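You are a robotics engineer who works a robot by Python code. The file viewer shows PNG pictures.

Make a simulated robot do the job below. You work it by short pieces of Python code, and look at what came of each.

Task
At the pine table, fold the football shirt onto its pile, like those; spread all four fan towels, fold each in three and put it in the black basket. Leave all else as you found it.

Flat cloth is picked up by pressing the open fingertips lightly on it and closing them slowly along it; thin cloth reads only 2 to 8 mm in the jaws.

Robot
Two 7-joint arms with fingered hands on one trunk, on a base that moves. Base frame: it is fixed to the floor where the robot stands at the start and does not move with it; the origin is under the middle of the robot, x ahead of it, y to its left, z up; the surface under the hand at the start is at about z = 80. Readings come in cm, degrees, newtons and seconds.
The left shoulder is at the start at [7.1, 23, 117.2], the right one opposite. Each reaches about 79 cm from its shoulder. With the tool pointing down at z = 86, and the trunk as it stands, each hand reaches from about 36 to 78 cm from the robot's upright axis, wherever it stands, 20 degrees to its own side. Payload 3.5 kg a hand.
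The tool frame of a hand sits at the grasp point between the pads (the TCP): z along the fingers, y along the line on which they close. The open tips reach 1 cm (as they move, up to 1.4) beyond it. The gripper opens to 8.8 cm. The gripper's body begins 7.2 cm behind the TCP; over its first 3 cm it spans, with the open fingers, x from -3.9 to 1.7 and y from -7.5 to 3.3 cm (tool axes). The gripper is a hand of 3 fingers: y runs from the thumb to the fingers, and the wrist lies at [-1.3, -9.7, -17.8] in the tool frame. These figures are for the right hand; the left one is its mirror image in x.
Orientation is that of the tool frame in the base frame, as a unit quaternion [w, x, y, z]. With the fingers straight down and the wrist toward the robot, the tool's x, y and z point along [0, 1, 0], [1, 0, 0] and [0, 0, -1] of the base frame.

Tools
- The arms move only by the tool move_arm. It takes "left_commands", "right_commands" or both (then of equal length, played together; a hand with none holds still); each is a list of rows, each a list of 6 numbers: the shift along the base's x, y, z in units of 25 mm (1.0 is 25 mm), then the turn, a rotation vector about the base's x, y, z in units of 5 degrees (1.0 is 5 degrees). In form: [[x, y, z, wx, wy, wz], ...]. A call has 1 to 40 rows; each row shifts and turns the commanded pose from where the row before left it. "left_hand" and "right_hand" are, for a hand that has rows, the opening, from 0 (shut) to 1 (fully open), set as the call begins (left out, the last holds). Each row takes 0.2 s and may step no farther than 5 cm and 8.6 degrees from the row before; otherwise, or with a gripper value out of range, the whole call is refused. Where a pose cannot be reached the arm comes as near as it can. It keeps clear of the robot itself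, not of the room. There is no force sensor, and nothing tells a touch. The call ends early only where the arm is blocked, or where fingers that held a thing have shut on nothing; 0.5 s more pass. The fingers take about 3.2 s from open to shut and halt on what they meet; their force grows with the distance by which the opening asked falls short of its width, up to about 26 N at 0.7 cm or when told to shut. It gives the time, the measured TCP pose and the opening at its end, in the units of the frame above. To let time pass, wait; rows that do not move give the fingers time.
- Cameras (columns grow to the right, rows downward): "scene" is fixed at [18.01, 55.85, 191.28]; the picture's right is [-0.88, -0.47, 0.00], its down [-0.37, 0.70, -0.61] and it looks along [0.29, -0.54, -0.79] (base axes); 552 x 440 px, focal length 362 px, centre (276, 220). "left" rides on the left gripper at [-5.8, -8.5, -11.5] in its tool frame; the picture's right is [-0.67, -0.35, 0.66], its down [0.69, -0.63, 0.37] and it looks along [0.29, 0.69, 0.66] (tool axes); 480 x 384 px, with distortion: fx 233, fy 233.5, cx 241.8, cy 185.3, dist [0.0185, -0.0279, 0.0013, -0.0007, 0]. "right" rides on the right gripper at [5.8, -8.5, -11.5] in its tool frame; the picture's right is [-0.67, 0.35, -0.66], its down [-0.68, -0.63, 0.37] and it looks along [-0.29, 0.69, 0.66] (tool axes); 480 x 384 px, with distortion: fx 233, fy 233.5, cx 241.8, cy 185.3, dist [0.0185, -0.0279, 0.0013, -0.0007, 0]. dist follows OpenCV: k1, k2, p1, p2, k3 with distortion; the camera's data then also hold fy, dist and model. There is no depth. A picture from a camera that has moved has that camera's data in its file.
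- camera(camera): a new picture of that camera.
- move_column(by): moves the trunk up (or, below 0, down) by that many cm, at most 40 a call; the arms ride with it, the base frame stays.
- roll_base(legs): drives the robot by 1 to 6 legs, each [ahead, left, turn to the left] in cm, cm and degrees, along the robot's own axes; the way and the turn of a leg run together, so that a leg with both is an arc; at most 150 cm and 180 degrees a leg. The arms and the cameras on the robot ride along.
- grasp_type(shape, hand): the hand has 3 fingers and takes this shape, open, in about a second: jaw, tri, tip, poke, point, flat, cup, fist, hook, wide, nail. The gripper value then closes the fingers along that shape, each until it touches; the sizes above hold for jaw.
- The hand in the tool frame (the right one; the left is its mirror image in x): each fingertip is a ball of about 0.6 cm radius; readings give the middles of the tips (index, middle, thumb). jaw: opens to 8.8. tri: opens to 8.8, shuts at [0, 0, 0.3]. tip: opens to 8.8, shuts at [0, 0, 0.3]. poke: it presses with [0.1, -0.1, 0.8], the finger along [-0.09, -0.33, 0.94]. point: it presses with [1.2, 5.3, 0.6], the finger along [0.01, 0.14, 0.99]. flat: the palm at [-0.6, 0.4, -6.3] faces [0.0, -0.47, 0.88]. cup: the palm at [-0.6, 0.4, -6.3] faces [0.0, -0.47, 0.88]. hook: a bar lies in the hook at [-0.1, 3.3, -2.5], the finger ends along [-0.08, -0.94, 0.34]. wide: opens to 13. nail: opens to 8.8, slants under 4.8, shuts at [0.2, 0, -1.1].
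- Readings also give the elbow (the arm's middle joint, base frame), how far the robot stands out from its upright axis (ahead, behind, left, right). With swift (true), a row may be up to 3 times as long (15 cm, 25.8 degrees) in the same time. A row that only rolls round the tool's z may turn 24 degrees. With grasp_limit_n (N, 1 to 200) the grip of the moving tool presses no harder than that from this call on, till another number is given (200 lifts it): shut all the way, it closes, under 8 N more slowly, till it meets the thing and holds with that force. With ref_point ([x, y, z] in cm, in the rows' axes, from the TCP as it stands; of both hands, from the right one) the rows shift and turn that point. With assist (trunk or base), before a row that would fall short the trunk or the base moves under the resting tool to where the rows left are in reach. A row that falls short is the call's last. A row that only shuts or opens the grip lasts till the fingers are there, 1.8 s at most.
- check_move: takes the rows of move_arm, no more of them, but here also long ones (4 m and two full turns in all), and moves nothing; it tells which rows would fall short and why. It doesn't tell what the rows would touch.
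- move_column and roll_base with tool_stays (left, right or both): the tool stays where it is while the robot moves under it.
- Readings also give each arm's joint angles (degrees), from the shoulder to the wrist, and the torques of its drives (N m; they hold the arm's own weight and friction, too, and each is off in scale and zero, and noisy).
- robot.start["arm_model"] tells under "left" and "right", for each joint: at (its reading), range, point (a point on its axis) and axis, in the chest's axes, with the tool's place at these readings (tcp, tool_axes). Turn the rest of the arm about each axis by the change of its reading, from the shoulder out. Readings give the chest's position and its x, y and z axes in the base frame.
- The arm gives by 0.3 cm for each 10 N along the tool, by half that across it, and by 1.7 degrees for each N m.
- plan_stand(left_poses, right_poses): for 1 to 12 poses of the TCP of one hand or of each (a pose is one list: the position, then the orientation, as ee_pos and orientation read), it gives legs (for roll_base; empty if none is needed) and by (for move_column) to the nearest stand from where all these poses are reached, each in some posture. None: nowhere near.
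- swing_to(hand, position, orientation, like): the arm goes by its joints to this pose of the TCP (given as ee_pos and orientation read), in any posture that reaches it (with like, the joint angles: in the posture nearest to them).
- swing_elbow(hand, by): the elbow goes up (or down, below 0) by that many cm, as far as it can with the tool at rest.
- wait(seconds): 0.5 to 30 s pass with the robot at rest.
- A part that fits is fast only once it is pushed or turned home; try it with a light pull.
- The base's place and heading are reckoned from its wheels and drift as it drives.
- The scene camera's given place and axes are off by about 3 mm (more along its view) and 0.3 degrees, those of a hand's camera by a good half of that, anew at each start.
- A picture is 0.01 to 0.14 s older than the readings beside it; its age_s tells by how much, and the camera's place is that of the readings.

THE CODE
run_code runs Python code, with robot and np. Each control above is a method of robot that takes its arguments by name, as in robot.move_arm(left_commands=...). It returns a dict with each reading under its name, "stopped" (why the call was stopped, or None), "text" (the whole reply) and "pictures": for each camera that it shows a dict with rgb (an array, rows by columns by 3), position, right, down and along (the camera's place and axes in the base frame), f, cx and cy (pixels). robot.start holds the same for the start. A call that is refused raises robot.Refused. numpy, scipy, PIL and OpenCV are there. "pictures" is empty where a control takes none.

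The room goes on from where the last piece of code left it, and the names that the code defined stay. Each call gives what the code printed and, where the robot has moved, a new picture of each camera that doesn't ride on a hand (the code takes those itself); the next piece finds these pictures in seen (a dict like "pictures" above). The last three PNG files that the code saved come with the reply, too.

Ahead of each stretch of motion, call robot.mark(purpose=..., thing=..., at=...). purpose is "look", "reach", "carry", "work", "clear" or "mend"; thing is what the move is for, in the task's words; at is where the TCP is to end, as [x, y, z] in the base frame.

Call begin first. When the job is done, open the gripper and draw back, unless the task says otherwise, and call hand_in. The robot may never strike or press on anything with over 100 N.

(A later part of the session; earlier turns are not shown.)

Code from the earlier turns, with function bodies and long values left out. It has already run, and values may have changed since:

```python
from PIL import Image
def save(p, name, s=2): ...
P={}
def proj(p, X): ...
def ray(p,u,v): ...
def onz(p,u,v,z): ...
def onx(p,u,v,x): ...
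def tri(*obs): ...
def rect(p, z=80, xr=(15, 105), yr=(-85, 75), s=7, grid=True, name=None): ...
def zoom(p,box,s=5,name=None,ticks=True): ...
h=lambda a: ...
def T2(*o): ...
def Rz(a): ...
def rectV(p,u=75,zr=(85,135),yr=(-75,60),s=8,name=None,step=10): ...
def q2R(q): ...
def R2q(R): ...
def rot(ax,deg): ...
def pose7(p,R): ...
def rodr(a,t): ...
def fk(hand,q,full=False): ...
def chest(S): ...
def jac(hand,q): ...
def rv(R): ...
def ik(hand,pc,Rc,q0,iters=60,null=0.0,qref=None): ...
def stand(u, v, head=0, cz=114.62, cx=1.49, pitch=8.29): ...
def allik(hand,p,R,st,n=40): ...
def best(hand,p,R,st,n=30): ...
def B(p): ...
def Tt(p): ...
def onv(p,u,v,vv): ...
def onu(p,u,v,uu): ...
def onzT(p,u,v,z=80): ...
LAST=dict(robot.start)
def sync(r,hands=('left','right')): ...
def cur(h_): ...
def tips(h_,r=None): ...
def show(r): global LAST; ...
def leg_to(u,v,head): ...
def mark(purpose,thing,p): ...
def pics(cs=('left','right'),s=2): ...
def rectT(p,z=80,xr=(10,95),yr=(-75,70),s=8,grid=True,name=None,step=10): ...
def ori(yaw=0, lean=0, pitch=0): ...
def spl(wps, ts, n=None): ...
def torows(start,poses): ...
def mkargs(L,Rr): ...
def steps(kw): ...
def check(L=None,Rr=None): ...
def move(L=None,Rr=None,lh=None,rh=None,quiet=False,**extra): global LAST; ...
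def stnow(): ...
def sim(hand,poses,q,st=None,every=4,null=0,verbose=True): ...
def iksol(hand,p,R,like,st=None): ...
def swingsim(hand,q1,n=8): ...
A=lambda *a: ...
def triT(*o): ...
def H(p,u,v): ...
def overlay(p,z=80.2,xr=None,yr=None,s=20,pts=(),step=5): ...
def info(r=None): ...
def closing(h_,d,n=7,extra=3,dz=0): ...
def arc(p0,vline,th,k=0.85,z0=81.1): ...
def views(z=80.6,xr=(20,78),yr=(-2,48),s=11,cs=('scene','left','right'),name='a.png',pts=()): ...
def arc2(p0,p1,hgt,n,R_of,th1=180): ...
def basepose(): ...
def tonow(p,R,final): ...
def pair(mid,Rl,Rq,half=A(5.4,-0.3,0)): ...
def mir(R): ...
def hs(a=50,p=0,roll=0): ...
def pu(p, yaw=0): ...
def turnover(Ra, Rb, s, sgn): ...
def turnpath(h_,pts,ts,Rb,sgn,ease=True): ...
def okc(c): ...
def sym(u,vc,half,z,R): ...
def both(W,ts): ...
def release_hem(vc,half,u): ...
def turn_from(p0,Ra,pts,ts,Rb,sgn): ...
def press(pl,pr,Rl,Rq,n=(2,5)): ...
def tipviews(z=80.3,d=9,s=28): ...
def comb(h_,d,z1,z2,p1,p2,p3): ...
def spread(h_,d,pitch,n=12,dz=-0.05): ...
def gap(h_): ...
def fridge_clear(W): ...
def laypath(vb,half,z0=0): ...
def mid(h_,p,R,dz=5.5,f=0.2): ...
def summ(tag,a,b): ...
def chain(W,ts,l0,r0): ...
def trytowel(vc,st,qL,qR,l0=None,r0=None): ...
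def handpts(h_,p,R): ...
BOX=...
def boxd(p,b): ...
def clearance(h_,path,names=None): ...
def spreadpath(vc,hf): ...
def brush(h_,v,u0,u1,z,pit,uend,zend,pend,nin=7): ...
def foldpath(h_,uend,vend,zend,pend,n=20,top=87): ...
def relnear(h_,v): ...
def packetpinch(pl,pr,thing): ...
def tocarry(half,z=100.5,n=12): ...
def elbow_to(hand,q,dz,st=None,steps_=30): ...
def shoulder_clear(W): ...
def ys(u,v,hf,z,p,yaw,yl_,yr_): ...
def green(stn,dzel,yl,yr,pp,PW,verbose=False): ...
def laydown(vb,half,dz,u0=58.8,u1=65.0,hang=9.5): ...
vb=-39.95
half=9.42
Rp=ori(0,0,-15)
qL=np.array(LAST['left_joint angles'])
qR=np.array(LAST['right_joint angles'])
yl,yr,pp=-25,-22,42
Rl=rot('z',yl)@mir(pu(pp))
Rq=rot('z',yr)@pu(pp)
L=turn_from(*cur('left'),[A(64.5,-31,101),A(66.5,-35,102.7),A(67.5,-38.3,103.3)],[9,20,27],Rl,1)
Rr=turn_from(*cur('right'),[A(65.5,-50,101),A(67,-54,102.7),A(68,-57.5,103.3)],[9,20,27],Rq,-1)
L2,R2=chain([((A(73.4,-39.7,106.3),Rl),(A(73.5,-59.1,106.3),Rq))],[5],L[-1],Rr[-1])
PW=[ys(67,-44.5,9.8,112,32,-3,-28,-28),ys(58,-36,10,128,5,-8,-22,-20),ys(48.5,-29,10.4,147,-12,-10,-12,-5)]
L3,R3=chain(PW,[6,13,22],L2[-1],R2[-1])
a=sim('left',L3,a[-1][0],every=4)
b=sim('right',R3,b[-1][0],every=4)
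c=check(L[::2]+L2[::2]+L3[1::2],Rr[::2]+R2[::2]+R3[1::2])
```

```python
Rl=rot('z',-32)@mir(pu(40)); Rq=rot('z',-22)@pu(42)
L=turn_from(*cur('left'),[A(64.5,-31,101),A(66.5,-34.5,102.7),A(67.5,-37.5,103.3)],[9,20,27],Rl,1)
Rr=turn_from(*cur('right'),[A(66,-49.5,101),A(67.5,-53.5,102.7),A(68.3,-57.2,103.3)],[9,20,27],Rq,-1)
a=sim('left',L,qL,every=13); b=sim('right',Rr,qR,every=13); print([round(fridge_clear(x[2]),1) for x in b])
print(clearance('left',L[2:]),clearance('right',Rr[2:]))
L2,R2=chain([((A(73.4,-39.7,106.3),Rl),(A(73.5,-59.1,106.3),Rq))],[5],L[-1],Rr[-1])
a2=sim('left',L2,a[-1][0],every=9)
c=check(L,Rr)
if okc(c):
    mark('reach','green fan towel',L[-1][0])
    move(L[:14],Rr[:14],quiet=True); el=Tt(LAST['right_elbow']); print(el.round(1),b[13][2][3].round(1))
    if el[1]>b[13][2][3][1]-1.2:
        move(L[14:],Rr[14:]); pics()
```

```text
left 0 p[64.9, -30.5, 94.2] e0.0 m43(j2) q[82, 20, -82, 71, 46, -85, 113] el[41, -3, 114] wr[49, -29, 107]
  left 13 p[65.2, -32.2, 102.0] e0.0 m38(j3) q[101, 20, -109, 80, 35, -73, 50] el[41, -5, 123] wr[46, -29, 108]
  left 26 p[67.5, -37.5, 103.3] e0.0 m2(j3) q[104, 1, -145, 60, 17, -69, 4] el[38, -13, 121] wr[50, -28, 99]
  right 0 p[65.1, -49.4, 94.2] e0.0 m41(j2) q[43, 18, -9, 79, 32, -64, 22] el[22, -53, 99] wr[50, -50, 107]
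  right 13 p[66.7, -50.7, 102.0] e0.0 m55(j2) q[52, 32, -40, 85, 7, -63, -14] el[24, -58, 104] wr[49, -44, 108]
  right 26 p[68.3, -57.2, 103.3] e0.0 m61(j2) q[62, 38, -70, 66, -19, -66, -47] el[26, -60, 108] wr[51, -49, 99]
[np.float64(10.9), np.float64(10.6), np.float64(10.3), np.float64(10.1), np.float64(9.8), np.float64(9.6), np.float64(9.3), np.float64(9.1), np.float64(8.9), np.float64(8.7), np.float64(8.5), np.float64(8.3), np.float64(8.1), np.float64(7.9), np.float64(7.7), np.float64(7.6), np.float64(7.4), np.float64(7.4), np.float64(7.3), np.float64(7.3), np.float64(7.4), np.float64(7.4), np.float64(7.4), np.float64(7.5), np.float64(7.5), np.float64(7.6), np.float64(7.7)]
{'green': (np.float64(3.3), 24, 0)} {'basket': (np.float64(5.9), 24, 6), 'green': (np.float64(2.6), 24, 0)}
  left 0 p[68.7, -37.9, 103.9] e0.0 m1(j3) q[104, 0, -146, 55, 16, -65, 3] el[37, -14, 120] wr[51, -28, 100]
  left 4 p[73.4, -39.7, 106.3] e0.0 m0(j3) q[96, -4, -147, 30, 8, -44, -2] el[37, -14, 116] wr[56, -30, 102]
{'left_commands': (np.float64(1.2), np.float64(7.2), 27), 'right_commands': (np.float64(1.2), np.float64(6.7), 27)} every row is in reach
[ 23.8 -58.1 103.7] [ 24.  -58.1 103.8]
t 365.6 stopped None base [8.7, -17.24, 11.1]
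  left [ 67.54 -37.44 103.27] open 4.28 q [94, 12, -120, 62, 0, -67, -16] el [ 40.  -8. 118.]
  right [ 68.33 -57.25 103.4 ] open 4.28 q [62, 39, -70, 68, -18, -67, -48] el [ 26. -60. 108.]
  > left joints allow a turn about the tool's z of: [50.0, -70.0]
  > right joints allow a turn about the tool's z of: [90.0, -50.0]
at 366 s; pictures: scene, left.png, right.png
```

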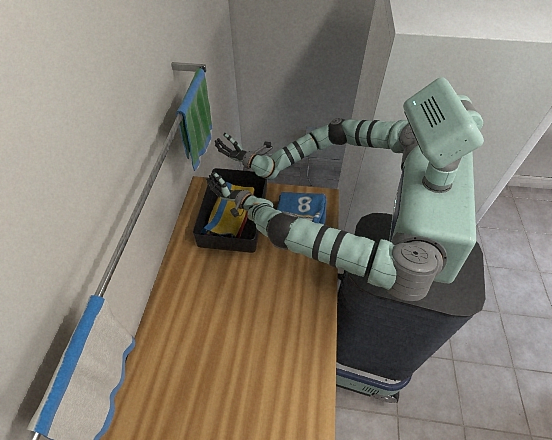

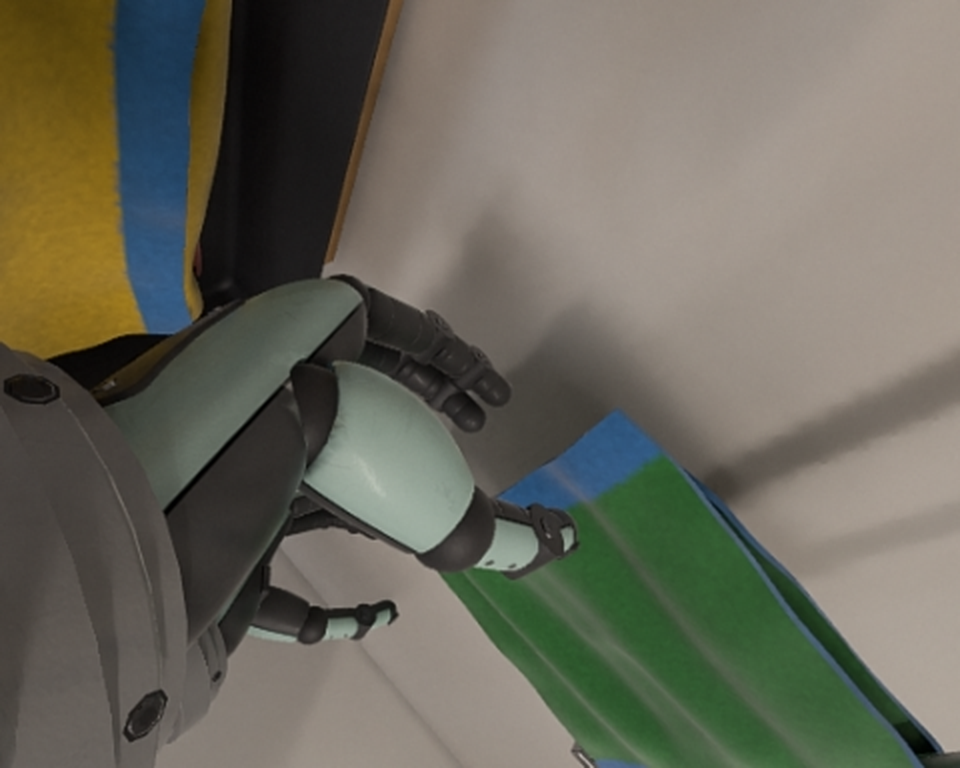

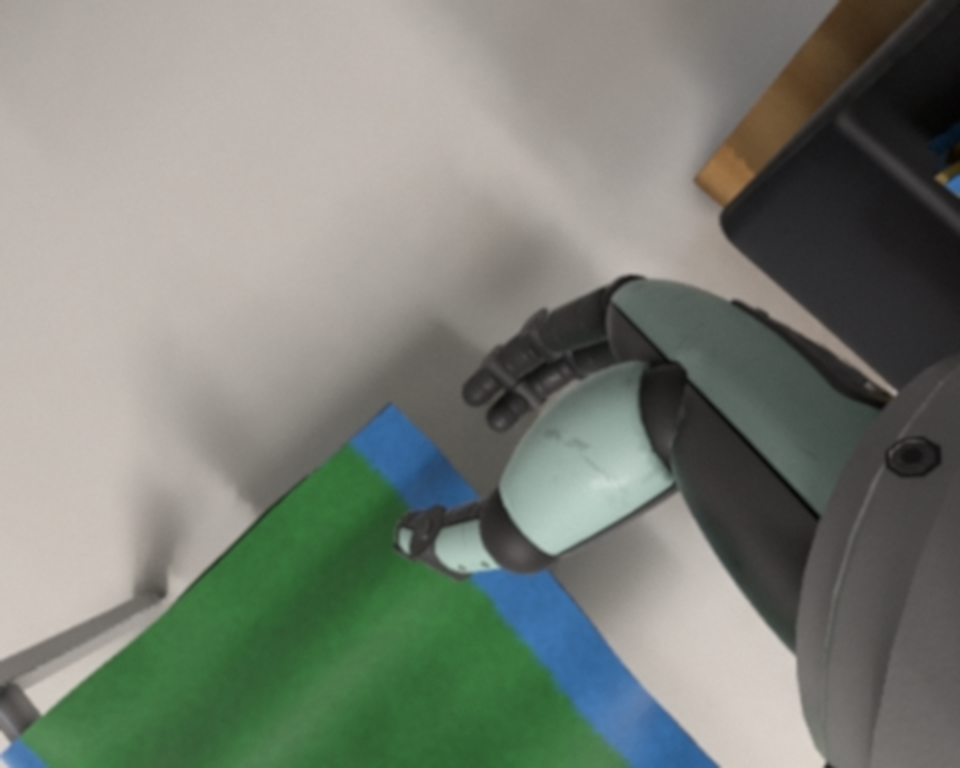

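```python
Pl,Pr=P['left'],P['right']; P['scene']=robot.camera(camera='scene')['pictures']['scene']
for uu in (72.5,73.4,74.3):
    print(uu,'L',onu(Pl,h(616),h(409),uu).round(2),onu(Pl,h(668),h(457),uu).round(2),'R',onu(Pr,h(391),h(402),uu).round(2),onu(Pr,h(347),h(443),uu).round(2),'Redge from left cam',onu(Pl,h(440),h(572),uu).round(2),onu(Pl,h(500),h(650),uu).round(2))
print([onu(Pl,h(a_),h(b_),73.4).round(1) for a_,b_ in [(585,435),(550,463),(500,495)]],[onu(Pr,h(a_),h(b_),73.4).round(1) for a_,b_ in [(420,433),(450,465),(478,495),(560,582)]])
Image.fromarray(overlay(P['scene'],z=105,xr=(62,84),yr=(-70,-30),s=30,pts=[onu(Pl,h(616),h(409),73.4),onu(Pr,h(391),h(402),73.4)]+list(tips('left'))+list(tips('right')),step=2)).save('a.png'); info()
```

```text
72.5 L [ 72.5  -36.94 104.87] [ 72.5  -36.78 107.43] R [ 72.5  -60.98 104.21] [ 72.5  -61.07 106.68] Redge from left cam [ 72.5  -59.96 106.9 ] [ 72.5  -61.15 114.13]
73.4 L [ 73.4  -37.7  105.03] [ 73.4  -37.53 107.75] R [ 73.4  -61.15 104.31] [ 73.4  -61.24 106.89] Redge from left cam [ 73.4  -62.18 107.19] [ 73.4  -63.45 114.88]
74.3 L [ 74.3  -38.45 105.19] [ 74.3  -38.27 108.07] R [ 74.3  -61.32 104.41] [ 74.3  -61.41 107.1 ] Redge from left cam [ 74.3  -64.41 107.49] [ 74.3  -65.75 115.63]
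[array([ 73.4, -40. , 105.1]), array([ 73.4, -43.1, 105.3]), array([ 73.4, -48.4, 105.1])] [array([ 73.4, -59.3, 104.4]), array([ 73.4, -57.4, 104.4]), array([ 73.4, -55.6, 104.5]), array([ 73.4, -50.7, 104.6])]
   left cmd [ 67.5 -37.5 103.3] tips [[69.59, -38.13, 101.34], [68.67, -39.42, 101.45], [66.24, -36.62, 105.66]] tq [15.55, 4.21, 3.33, -1.76, -0.26, -0.41, -0.05]
   right cmd [ 68.3 -57.2 103.3] tips [[70.06, -58.56, 101.53], [70.67, -57.21, 101.54], [66.81, -56.65, 105.71]] tq [14.46, 4.35, 5.03, 1.37, -0.4, -0.29, 0.0]
at 366 s; pictures: a.png
```

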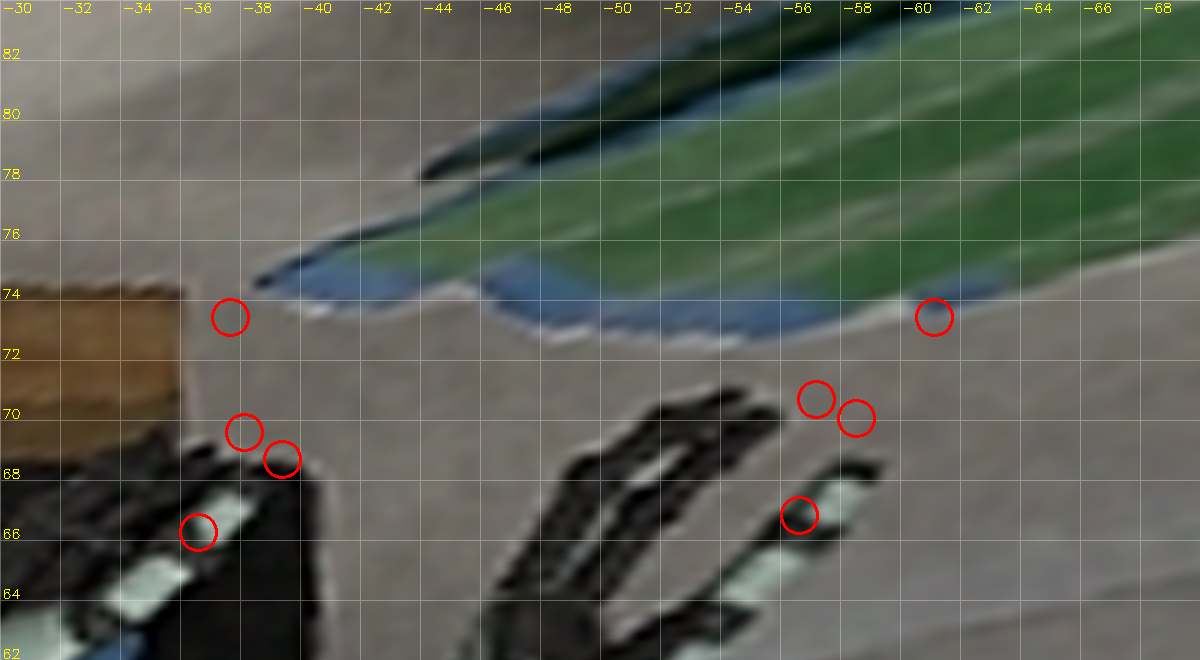

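```python
gl=A(73.15,-39.6,106.3); gr=A(73.3,-59.15,105.6)
dl=A(0.72,-0.15,0.68); dr=dl
L=spl([cur('left'),(gl-dl*2.8,Rl),(gl,Rl)],[0,4,7]); Rr=spl([cur('right'),(gr-dr*2.8,Rq),(gr,Rq)],[0,4,7])
c=check(L,Rr)
if okc(c):
    mark('reach','green fan towel',gl)
    move(L,Rr,quiet=True); info()
    mark('work','green fan towel',gl)
    move([L[-1]]*8,[Rr[-1]]*8,lh=0,rh=0); print(gap('left'),gap('right')); pics()
```

```text
{'left_commands': (np.float64(1.2), np.float64(0.0), 7), 'right_commands': (np.float64(1.1), np.float64(0.0), 7)} every row is in reach
   left cmd [ 73.15 -39.6  106.3 ] tips [[75.24, -40.24, 104.36], [74.32, -41.53, 104.47], [71.91, -38.73, 108.68]] tq [16.63, 4.51, 2.67, -2.59, -0.21, -0.48, -0.06]
   right cmd [ 73.3  -59.15 105.6 ] tips [[75.02, -60.42, 103.8], [75.63, -59.07, 103.82], [71.78, -58.52, 108.0]] tq [15.63, 5.29, 4.08, 1.09, -0.4, -0.39, -0.07]
t 371.9 stopped None base [8.7, -17.24, 11.1]
  left [ 73.21 -39.55 106.31] open 0.0 q [93, 4, -118, 37, -8, -46, -18] el [ 38. -11. 116.]
  right [ 73.29 -59.12 105.68] open 0.0 q [69, 34, -72, 50, -21, -54, -46] el [ 29. -57. 110.]
  > left joints allow a turn about the tool's z of: [20.0, -30.0]
  > right joints allow a turn about the tool's z of: [30.0, -30.0]
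1.01 1.1
at 372 s; pictures: scene, left.png, right.png
```

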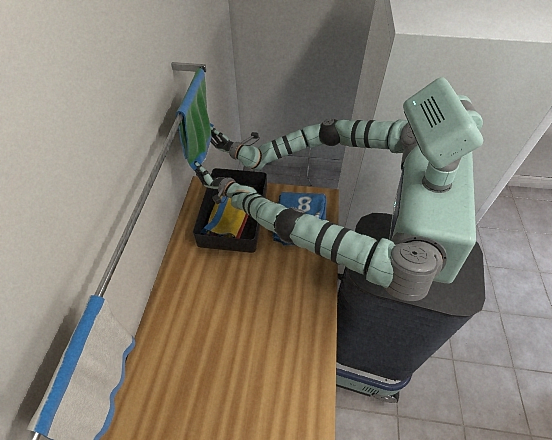

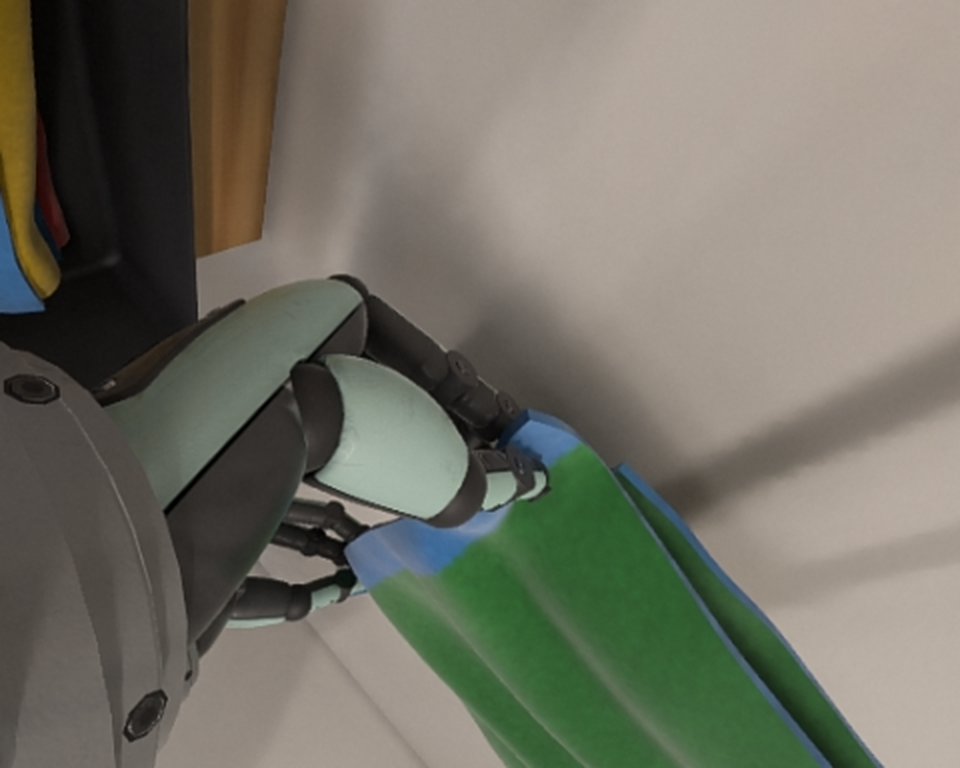

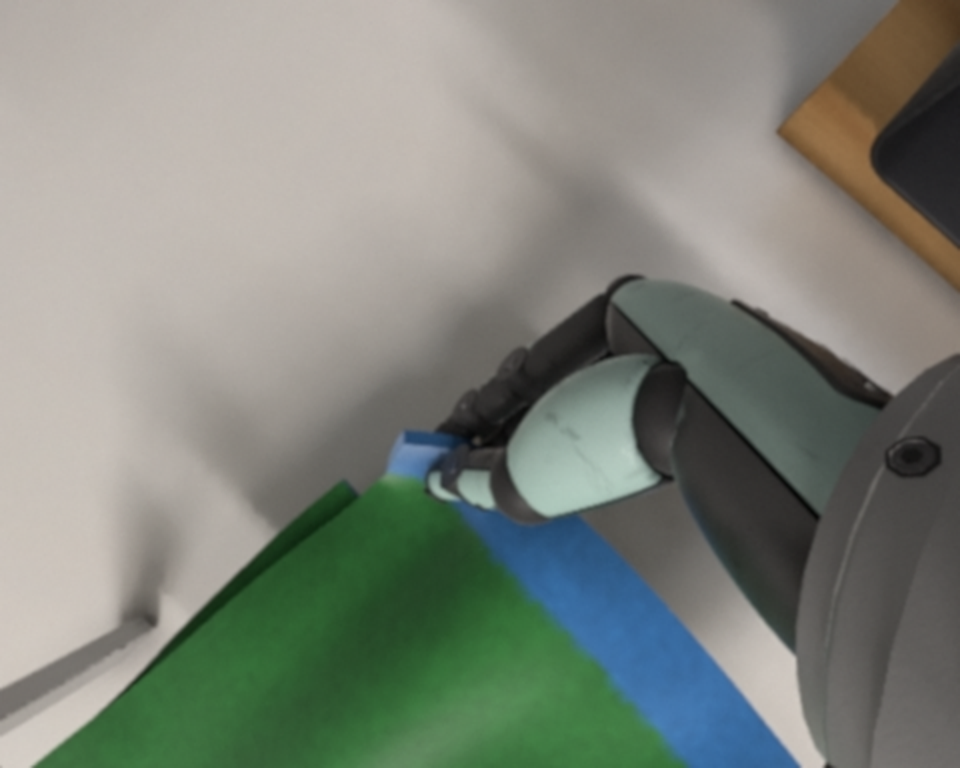

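```python
qL=np.array(LAST['left_joint angles']); qR=np.array(LAST['right_joint angles'])
for PW in ([ys(67.5,-44.5,9.8,112,32,-3,-30,-30),ys(59,-35.5,10,128,5,-8,-22,-22),ys(49,-28,10.4,147.5,-12,-10,-12,-6)],
           [ys(68,-44,9.8,112,32,-3,-30,-32),ys(60,-35,10,128,8,-8,-22,-22),ys(49,-27.5,10.4,148,-10,-10,-12,-6)]):
    L3,R3=both(PW,[6,13,22])
    a=sim('left',L3,qL,every=5); b=sim('right',R3,qR,every=5); print([round(fridge_clear(x[2]),1) for x in b])
    c=check(L3,R3)
```

```text
left 0 p[72.4, -39.0, 106.8] e0.0 m30(j3) q[94, 8, -117, 45, -5, -49, -21] el[39, -10, 117] wr[55, -30, 103]
  left 5 p[68.0, -34.7, 112.0] e0.0 m33(j3) q[106, 26, -114, 81, 14, -60, -31] el[41, -3, 127] wr[50, -26, 111]
  left 10 p[62.6, -28.1, 123.1] e0.0 m27(j3) q[136, 42, -120, 103, 58, -49, -56] el[35, 2, 142] wr[44, -21, 129]
  left 15 p[57.2, -22.6, 134.6] e0.0 m12(j1) q[158, 51, -124, 102, 113, -53, -95] el[26, 6, 149] wr[40, -18, 145]
  left 20 p[51.9, -18.4, 145.4] e0.0 m3(j1) q[167, 52, -120, 85, 148, -83, -106] el[21, 8, 151] wr[36, -16, 158]
  left 21 p[50.8, -17.8, 147.5] e0.0 m2(j1) q[168, 51, -120, 80, 154, -90, -106] el[21, 7, 151] wr[35, -16, 161]
  right 0 p[72.4, -58.5, 106.2] e0.0 m53(j4) q[68, 35, -70, 55, -15, -58, -51] el[28, -58, 110] wr[55, -49, 102]
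  right 5 p[67.0, -54.3, 112.0] e0.0 m61(j4) q[67, 40, -59, 83, 12, -86, -68] el[27, -60, 111] wr[50, -43, 111]
  right 10 p[60.3, -47.8, 123.1] e0.0 m40(j4) q[73, 39, -38, 104, 58, -122, -76] el[29, -60, 115] wr[43, -39, 129]
  right 15 p[54.0, -42.6, 134.6] e0.0 m8(j6) q[94, 40, -33, 101, 113, -156, -53] el[30, -57, 126] wr[37, -36, 145]
  right 20 p[48.3, -38.8, 145.4] e0.0 m8(j6) q[119, 46, -41, 85, 143, -156, -55] el[26, -55, 138] wr[33, -35, 158]
  right 21 p[47.2, -38.2, 147.5] e0.0 m7(j6) q[124, 46, -43, 80, 148, -157, -57] el[25, -54, 140] wr[32, -35, 161]
[np.float64(10.1), np.float64(9.3), np.float64(8.7), np.float64(8.3), np.float64(8.0), np.float64(8.0), np.float64(7.5), np.float64(7.3), np.float64(7.6), np.float64(8.2), np.float64(9.1), np.float64(10.1), np.float64(11.0), np.float64(11.3), np.float64(11.2), np.float64(11.0), np.float64(10.8), np.float64(10.8), np.float64(10.8), np.float64(10.8), np.float64(11.0), np.float64(11.1)]
{'left_commands': (np.float64(3.2), np.float64(4.0), 22), 'right_commands': (np.float64(3.2), np.float64(4.0), 22)} every row is in reach
  left 0 p[72.5, -38.9, 106.8] e0.0 m30(j3) q[94, 8, -117, 45, -5, -49, -20] el[39, -10, 117] wr[55, -29, 103]
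  left 5 p[68.5, -34.2, 112.0] e0.0 m32(j3) q[106, 26, -115, 80, 13, -59, -31] el[41, -3, 127] wr[50, -25, 111]
  left 10 p[63.6, -27.5, 123.1] e0.0 m26(j3) q[134, 42, -121, 103, 53, -50, -53] el[35, 3, 141] wr[45, -21, 128]
  left 15 p[58.0, -22.1, 134.7] e0.0 m11(j1) q[159, 50, -127, 102, 108, -49, -93] el[25, 6, 149] wr[40, -17, 144]
  left 20 p[52.1, -17.9, 145.8] e0.0 m1(j1) q[169, 53, -122, 87, 146, -80, -107] el[21, 8, 151] wr[36, -15, 158]
  left 21 p[50.8, -17.3, 148.0] e0.0 m0(j1) q[170, 52, -122, 82, 152, -88, -107] el[20, 8, 151] wr[35, -15, 161]
  right 0 p[72.4, -58.4, 106.2] e0.0 m53(j4) q[69, 34, -70, 55, -15, -58, -51] el[28, -57, 110] wr[55, -49, 102]
  right 5 p[67.5, -53.8, 112.0] e0.0 m60(j2) q[67, 37, -58, 80, 12, -88, -68] el[28, -59, 111] wr[51, -42, 111]
  right 10 p[61.2, -47.2, 123.1] e0.0 m42(j4) q[73, 37, -38, 102, 52, -120, -78] el[29, -58, 114] wr[44, -38, 128]
  right 15 p[54.8, -42.1, 134.7] e0.0 m1(j6) q[91, 34, -27, 101, 109, -163, -53] el[32, -55, 124] wr[38, -36, 144]
  right 20 p[48.5, -38.3, 145.8] e0.0 m4(j6) q[118, 44, -39, 86, 142, -160, -53] el[27, -55, 138] wr[33, -35, 158]
  right 21 p[47.2, -37.7, 148.0] e0.0 m4(j6) q[123, 44, -41, 81, 147, -160, -54] el[26, -54, 140] wr[32, -35, 161]
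[np.float64(10.3), np.float64(9.7), np.float64(9.2), np.float64(9.0), np.float64(8.9), np.float64(9.0), np.float64(8.5), np.float64(8.4), np.float64(8.6), np.float64(9.1), np.float64(9.9), np.float64(10.8), np.float64(11.9), np.float64(12.6), np.float64(12.9), np.float64(12.5), np.float64(12.0), np.float64(11.7), np.float64(11.7), np.float64(11.6), np.float64(11.6), np.float64(11.7)]
{'left_commands': (np.float64(3.1), np.float64(3.6), 22), 'right_commands': (np.float64(3.2), np.float64(3.7), 22)} every row is in reach
at 372 s; pictures: scene
```

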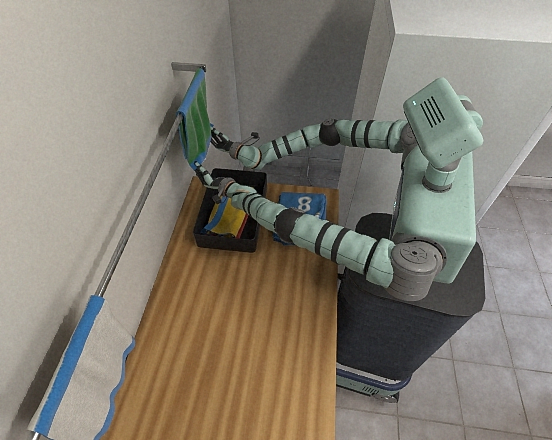

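```python
PW=[ys(68,-44,9.8,112,32,-3,-30,-30),ys(60,-34.5,10,128,10,-8,-22,-14),ys(49,-27,10.4,147.5,-10,-10,-12,-2)]
L3,R3=both(PW,[6,13,22])
a=sim('left',L3,qL,every=7); b=sim('right',R3,qR,every=3); cl=[round(fridge_clear(x[2]),1) for x in b]; print(cl)
c=check(L3,R3)
def realclear():
    cp,cR=stnow(); W=jac('right',np.array(LAST['right_joint angles']))[2]@cR.T+cp; return round(fridge_clear(W),1)
if okc(c) and min(cl)>7:
    mark('carry','green fan towel',L3[-1][0])
    move(L3[:8],R3[:8]); print(gap('left'),gap('right'),realclear()); pics()
```

```text
left 0 p[72.5, -38.9, 106.8] e0.0 m30(j3) q[94, 8, -117, 45, -5, -49, -20] el[39, -10, 117] wr[55, -29, 103]
  left 7 p[66.7, -31.6, 115.6] e0.0 m31(j3) q[115, 33, -116, 92, 27, -59, -37] el[40, -1, 132] wr[48, -23, 117]
  left 14 p[59.2, -22.5, 132.4] e0.0 m15(j1) q[155, 50, -128, 106, 94, -45, -83] el[27, 6, 148] wr[41, -17, 140]
  left 21 p[50.8, -16.8, 147.5] e0.0 m0(j1) q[170, 53, -122, 84, 151, -87, -106] el[20, 8, 151] wr[35, -15, 160]
  right 0 p[72.4, -58.4, 106.2] e0.0 m53(j4) q[69, 35, -70, 55, -15, -58, -51] el[28, -57, 110] wr[55, -49, 102]
  right 3 p[69.6, -55.8, 109.3] e0.0 m62(j2) q[67, 39, -64, 72, 2, -73, -63] el[28, -59, 111] wr[52, -45, 107]
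  right 6 p[66.3, -52.6, 113.7] e0.0 m56(j4) q[68, 41, -56, 88, 19, -89, -72] el[27, -61, 112] wr[49, -42, 114]
  right 9 p[62.5, -48.3, 120.6] e0.0 m41(j4) q[72, 44, -46, 103, 44, -103, -80] el[27, -61, 115] wr[44, -40, 124]
  right 12 p[58.6, -44.4, 128.0] e0.0 m37(j4) q[80, 43, -37, 107, 73, -122, -79] el[29, -60, 119] wr[40, -39, 134]
  right 15 p[54.8, -41.5, 134.6] e0.0 m27(j6) q[93, 44, -35, 105, 99, -137, -70] el[29, -59, 126] wr[37, -37, 143]
  right 18 p[51.0, -39.1, 141.1] e0.0 m21(j6) q[109, 47, -38, 96, 122, -143, -66] el[28, -57, 134] wr[34, -36, 152]
  right 21 p[47.2, -37.2, 147.5] e0.0 m17(j6) q[124, 47, -44, 83, 141, -147, -67] el[25, -55, 140] wr[31, -35, 160]
[np.float64(10.2), np.float64(9.5), np.float64(9.0), np.float64(8.6), np.float64(8.5), np.float64(8.5), np.float64(7.8), np.float64(7.4), np.float64(7.3), np.float64(7.5), np.float64(7.9), np.float64(8.4), np.float64(8.8), np.float64(9.3), np.float64(9.6), np.float64(9.8), np.float64(10.0), np.float64(10.1), np.float64(10.1), np.float64(10.2), np.float64(10.4), np.float64(10.5)]
{'left_commands': (np.float64(3.2), np.float64(3.3), 22), 'right_commands': (np.float64(3.2), np.float64(3.9), 22)} every row is in reach
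t 374.7 stopped None base [8.7, -17.24, 11.1]
  left [ 66.64 -31.62 115.7 ] open 0.0 q [116, 33, -116, 93, 27, -59, -36] el [ 40.  -1. 133.]
  right [ 65.08 -51.17 115.82] open 0.0 q [69, 44, -54, 95, 27, -93, -75] el [ 27. -61. 113.]
  > left joints allow a turn about the tool's z of: [90.0, -70.0]
  > right joints allow a turn about the tool's z of: [260.0, -200.0]
0.86 1.11 7.2
at 375 s; pictures: scene, left.png, right.png
```

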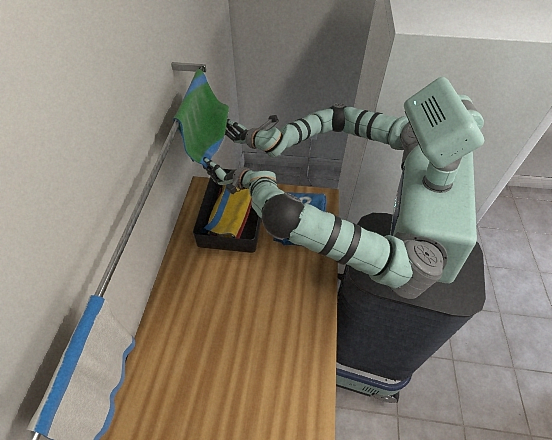

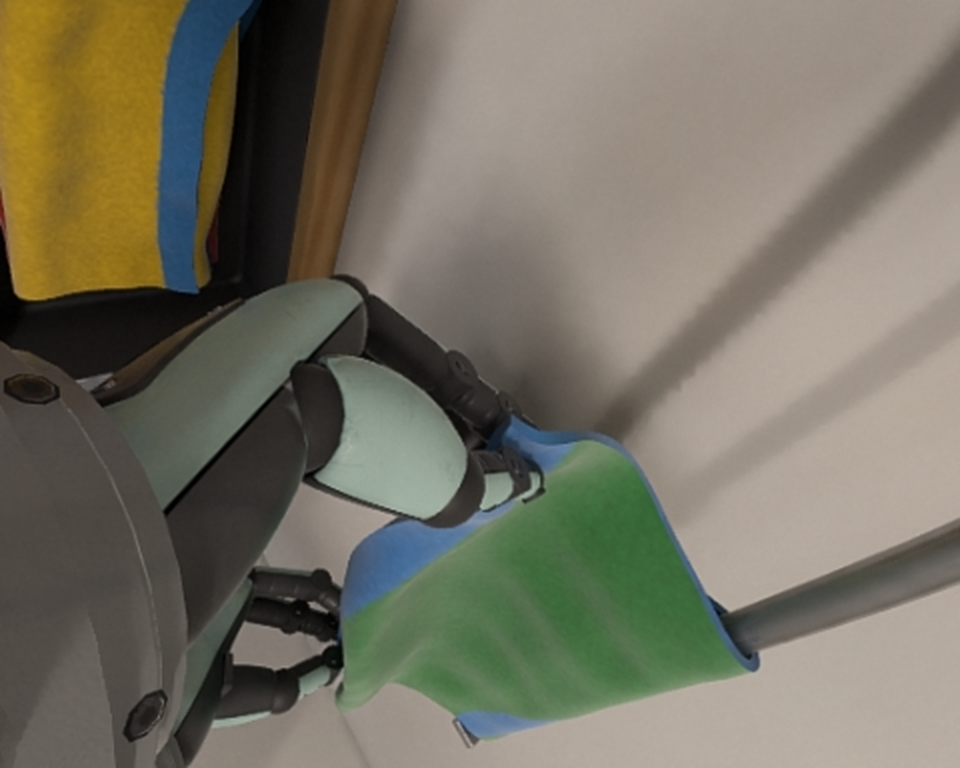

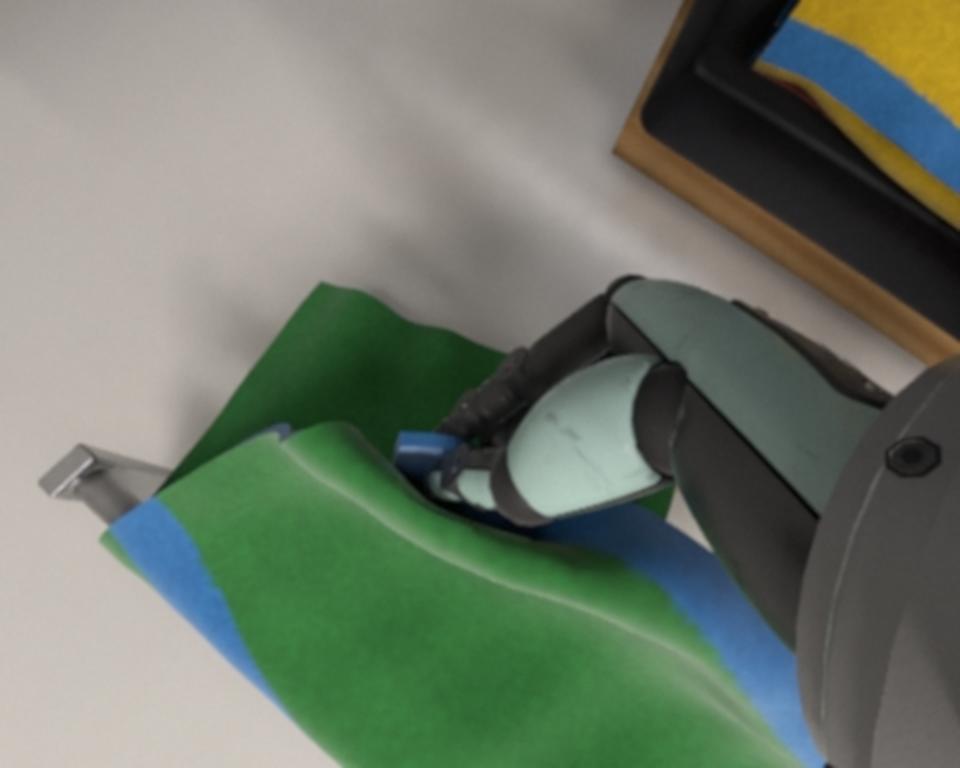

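```python
move(L3[8:],R3[8:]); print(gap('left'),gap('right'),realclear()); pics()
```

```text
t 378.9 stopped None base [8.7, -17.24, 11.1]
  left [ 50.67 -16.63 147.61] open 0.0 q [152, 58, -92, 84, 142, -108, -90] el [ 26.  10. 148.]
  right [ 47.09 -37.16 147.61] open 0.0 q [126, 50, -48, 83, 140, -141, -71] el [ 23. -55. 141.]
  > left joints allow a turn about the tool's z of: [140.0, -100.0]
  > right joints allow a turn about the tool's z of: [250.0, -130.0]
0.86 0.9 9.8
at 381 s; pictures: scene, left.png, right.png
```

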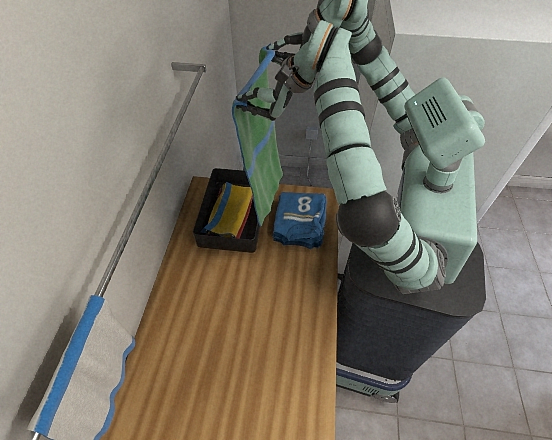

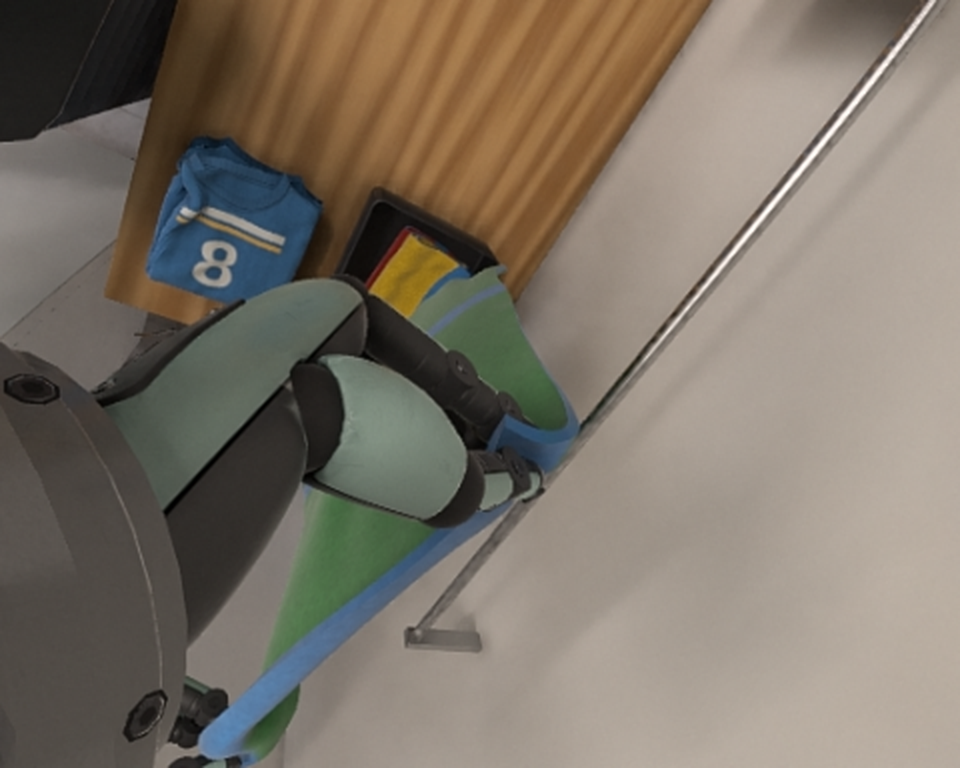

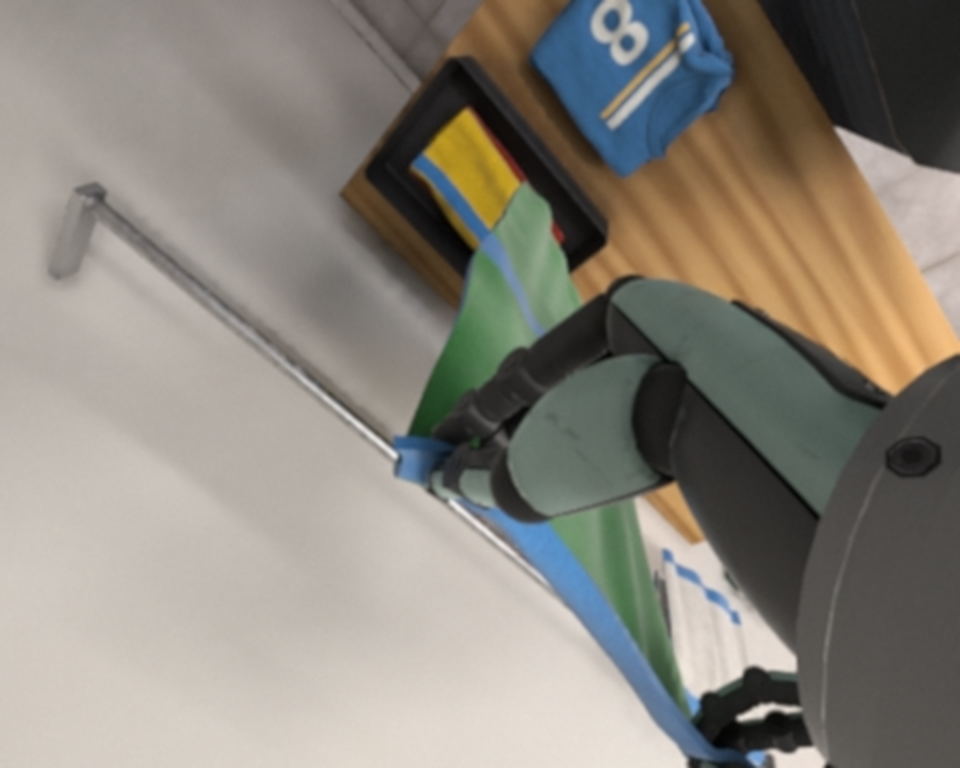

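```python
BOX.pop('green')
lg=leg_to(0,-2.5,0); print(lg)
mark('carry','green fan towel',A(48,9,147.5))
r=robot.roll_base(legs=[lg]); show(r); sync(r); print(basepose(),gap('left'),gap('right'))
vc=-1.5; hf=10.35
L,Rr=spreadpath(vc,hf)
qL=np.array(LAST['left_joint angles']); qR=np.array(LAST['right_joint angles'])
a=sim('left',L,qL,every=12); b=sim('right',Rr,qR,every=12); print(min(fridge_clear(x[2]) for x in b))
c=check(L,Rr); pics()
```

```text
[-3.2988854724613788, 16.51995198058684, 10.35]
t 383.5 stopped None base [1.06, -2.58, 21.2]
  left [ 47.52   9.13 147.62] open 0.0 q [152, 58, -92, 84, 142, -108, -90] el [ 19.  31. 148.]
  right [ 47.69 -11.73 147.61] open 0.0 q [126, 50, -48, 83, 140, -141, -71] el [ 28. -34. 141.]
(np.float64(0.04310327558024994), np.float64(-2.788932072968837), np.float64(-0.25)) 0.86 0.9
  left 0 p[49.3, 9.1, 146.1] e0.0 m21(j1) q[149, 57, -92, 83, 139, -105, -91] el[20, 31, 147] wr[34, 8, 159]
  left 12 p[67.0, 8.8, 126.6] e0.0 m48(j5) q[121, 43, -93, 67, 116, -82, -105] el[31, 27, 137] wr[52, 8, 141]
  left 24 p[53.9, 8.8, 106.2] e0.0 m39(j4) q[113, 51, -102, 105, 108, -73, -81] el[31, 32, 133] wr[44, 8, 124]
  left 36 p[30.5, 8.8, 84.1] e0.0 m17(j4) q[92, 40, -113, 127, 87, -65, -53] el[35, 30, 121] wr[29, 8, 104]
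  left 38 p[28.6, 8.8, 82.4] e0.0 m17(j4) q[89, 38, -114, 127, 85, -64, -51] el[35, 30, 119] wr[27, 8, 103]
  right 0 p[49.4, -11.8, 146.1] e0.0 m24(j6) q[123, 48, -47, 82, 136, -140, -72] el[29, -34, 140] wr[34, -13, 159]
  right 12 p[66.9, -11.8, 126.6] e0.0 m46(j6) q[97, 31, -42, 66, 92, -118, -96] el[36, -29, 126] wr[52, -11, 141]
  right 24 p[53.9, -11.8, 106.2] e0.0 m41(j6) q[76, 40, -52, 103, 105, -123, -67] el[34, -36, 116] wr[44, -11, 124]
  right 36 p[30.5, -11.8, 84.1] e0.0 m19(j4) q[50, 38, -70, 125, 96, -117, -49] el[27, -39, 103] wr[29, -11, 104]
  right 38 p[28.6, -11.8, 82.4] e0.0 m19(j4) q[47, 37, -72, 125, 94, -116, -50] el[26, -39, 102] wr[27, -11, 103]
24.85053251058811
{'left_commands': (np.float64(3.2), np.float64(2.3), 39), 'right_commands': (np.float64(3.2), np.float64(2.3), 39)} every row is in reach
at 386 s; pictures: scene, left.png, right.png
```

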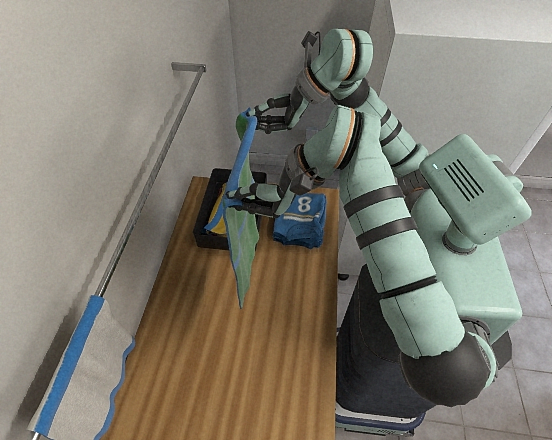

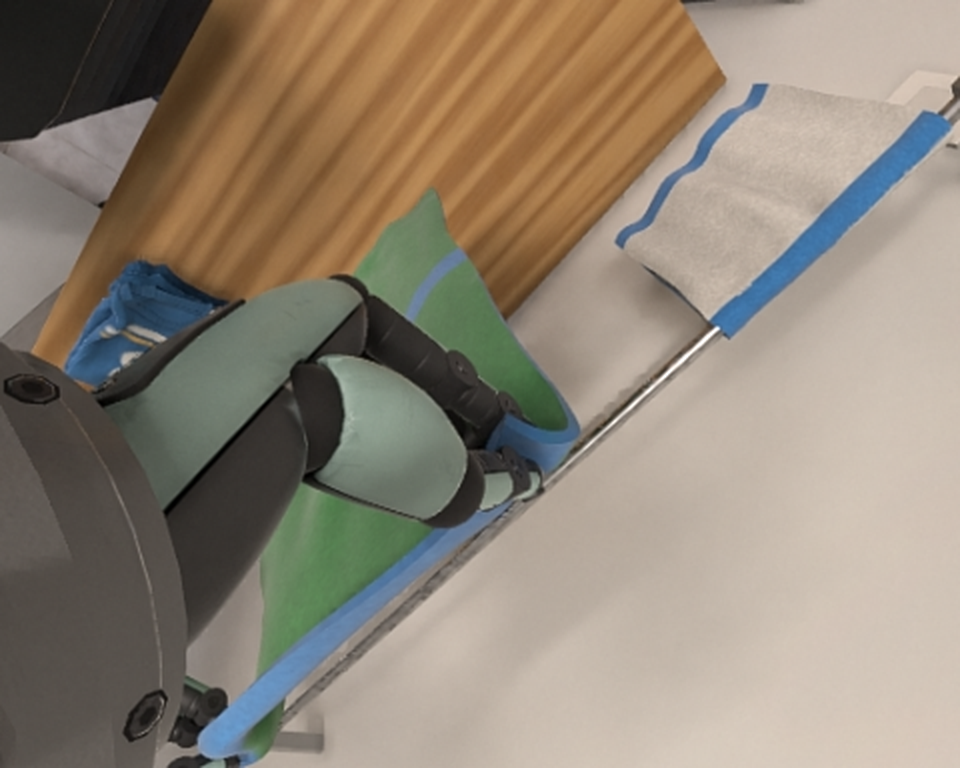

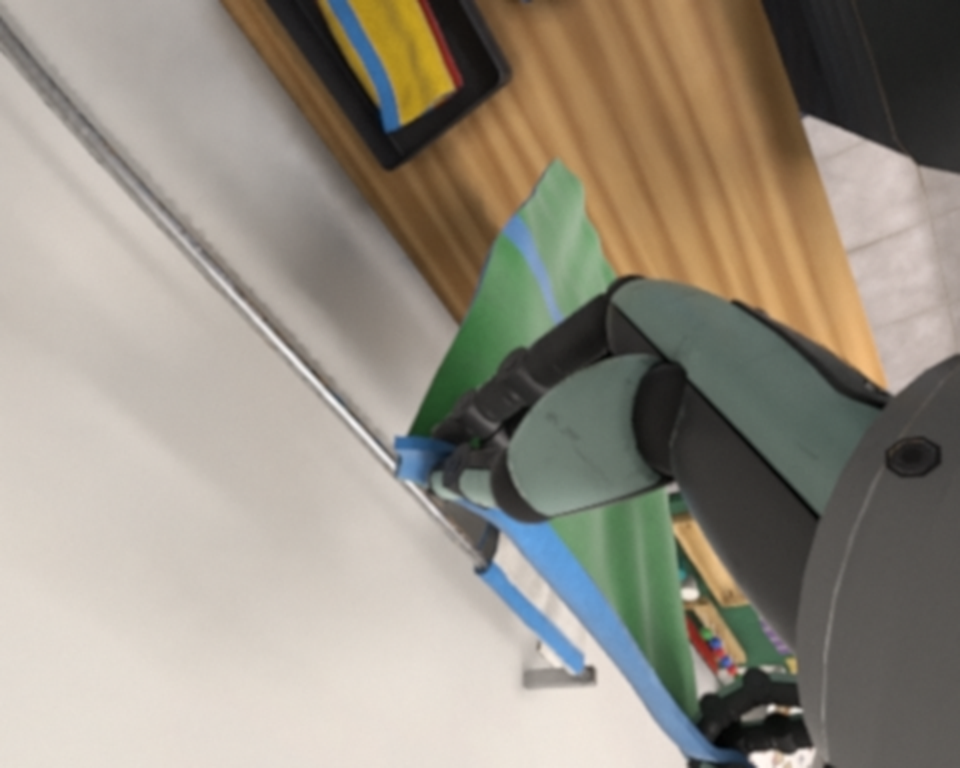

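```python
mark('work','green fan towel',L[-1][0])
move(L,Rr); print(gap('left'),gap('right')); pics()
P['scene']=robot.camera(camera='scene')['pictures']['scene']
views(z=80.4,xr=(20,78),yr=(-22,20),s=12)
```

```text
t 395.5 stopped None base [1.08, -2.6, 21.2]
  left [28.69  8.59 82.3 ] open 0.0 q [88, 38, -114, 127, 85, -65, -51] el [ 35.  30. 119.]
  right [ 28.73 -12.06  82.33] open 0.0 q [49, 38, -74, 126, 94, -114, -49] el [ 26. -39. 103.]
  > left joints allow a turn about the tool's z of: [90.0, -180.0]
  > right joints allow a turn about the tool's z of: [150.0, -170.0]
0.73 1.01
at 396 s; pictures: scene, left.png, right.png, a.png
```

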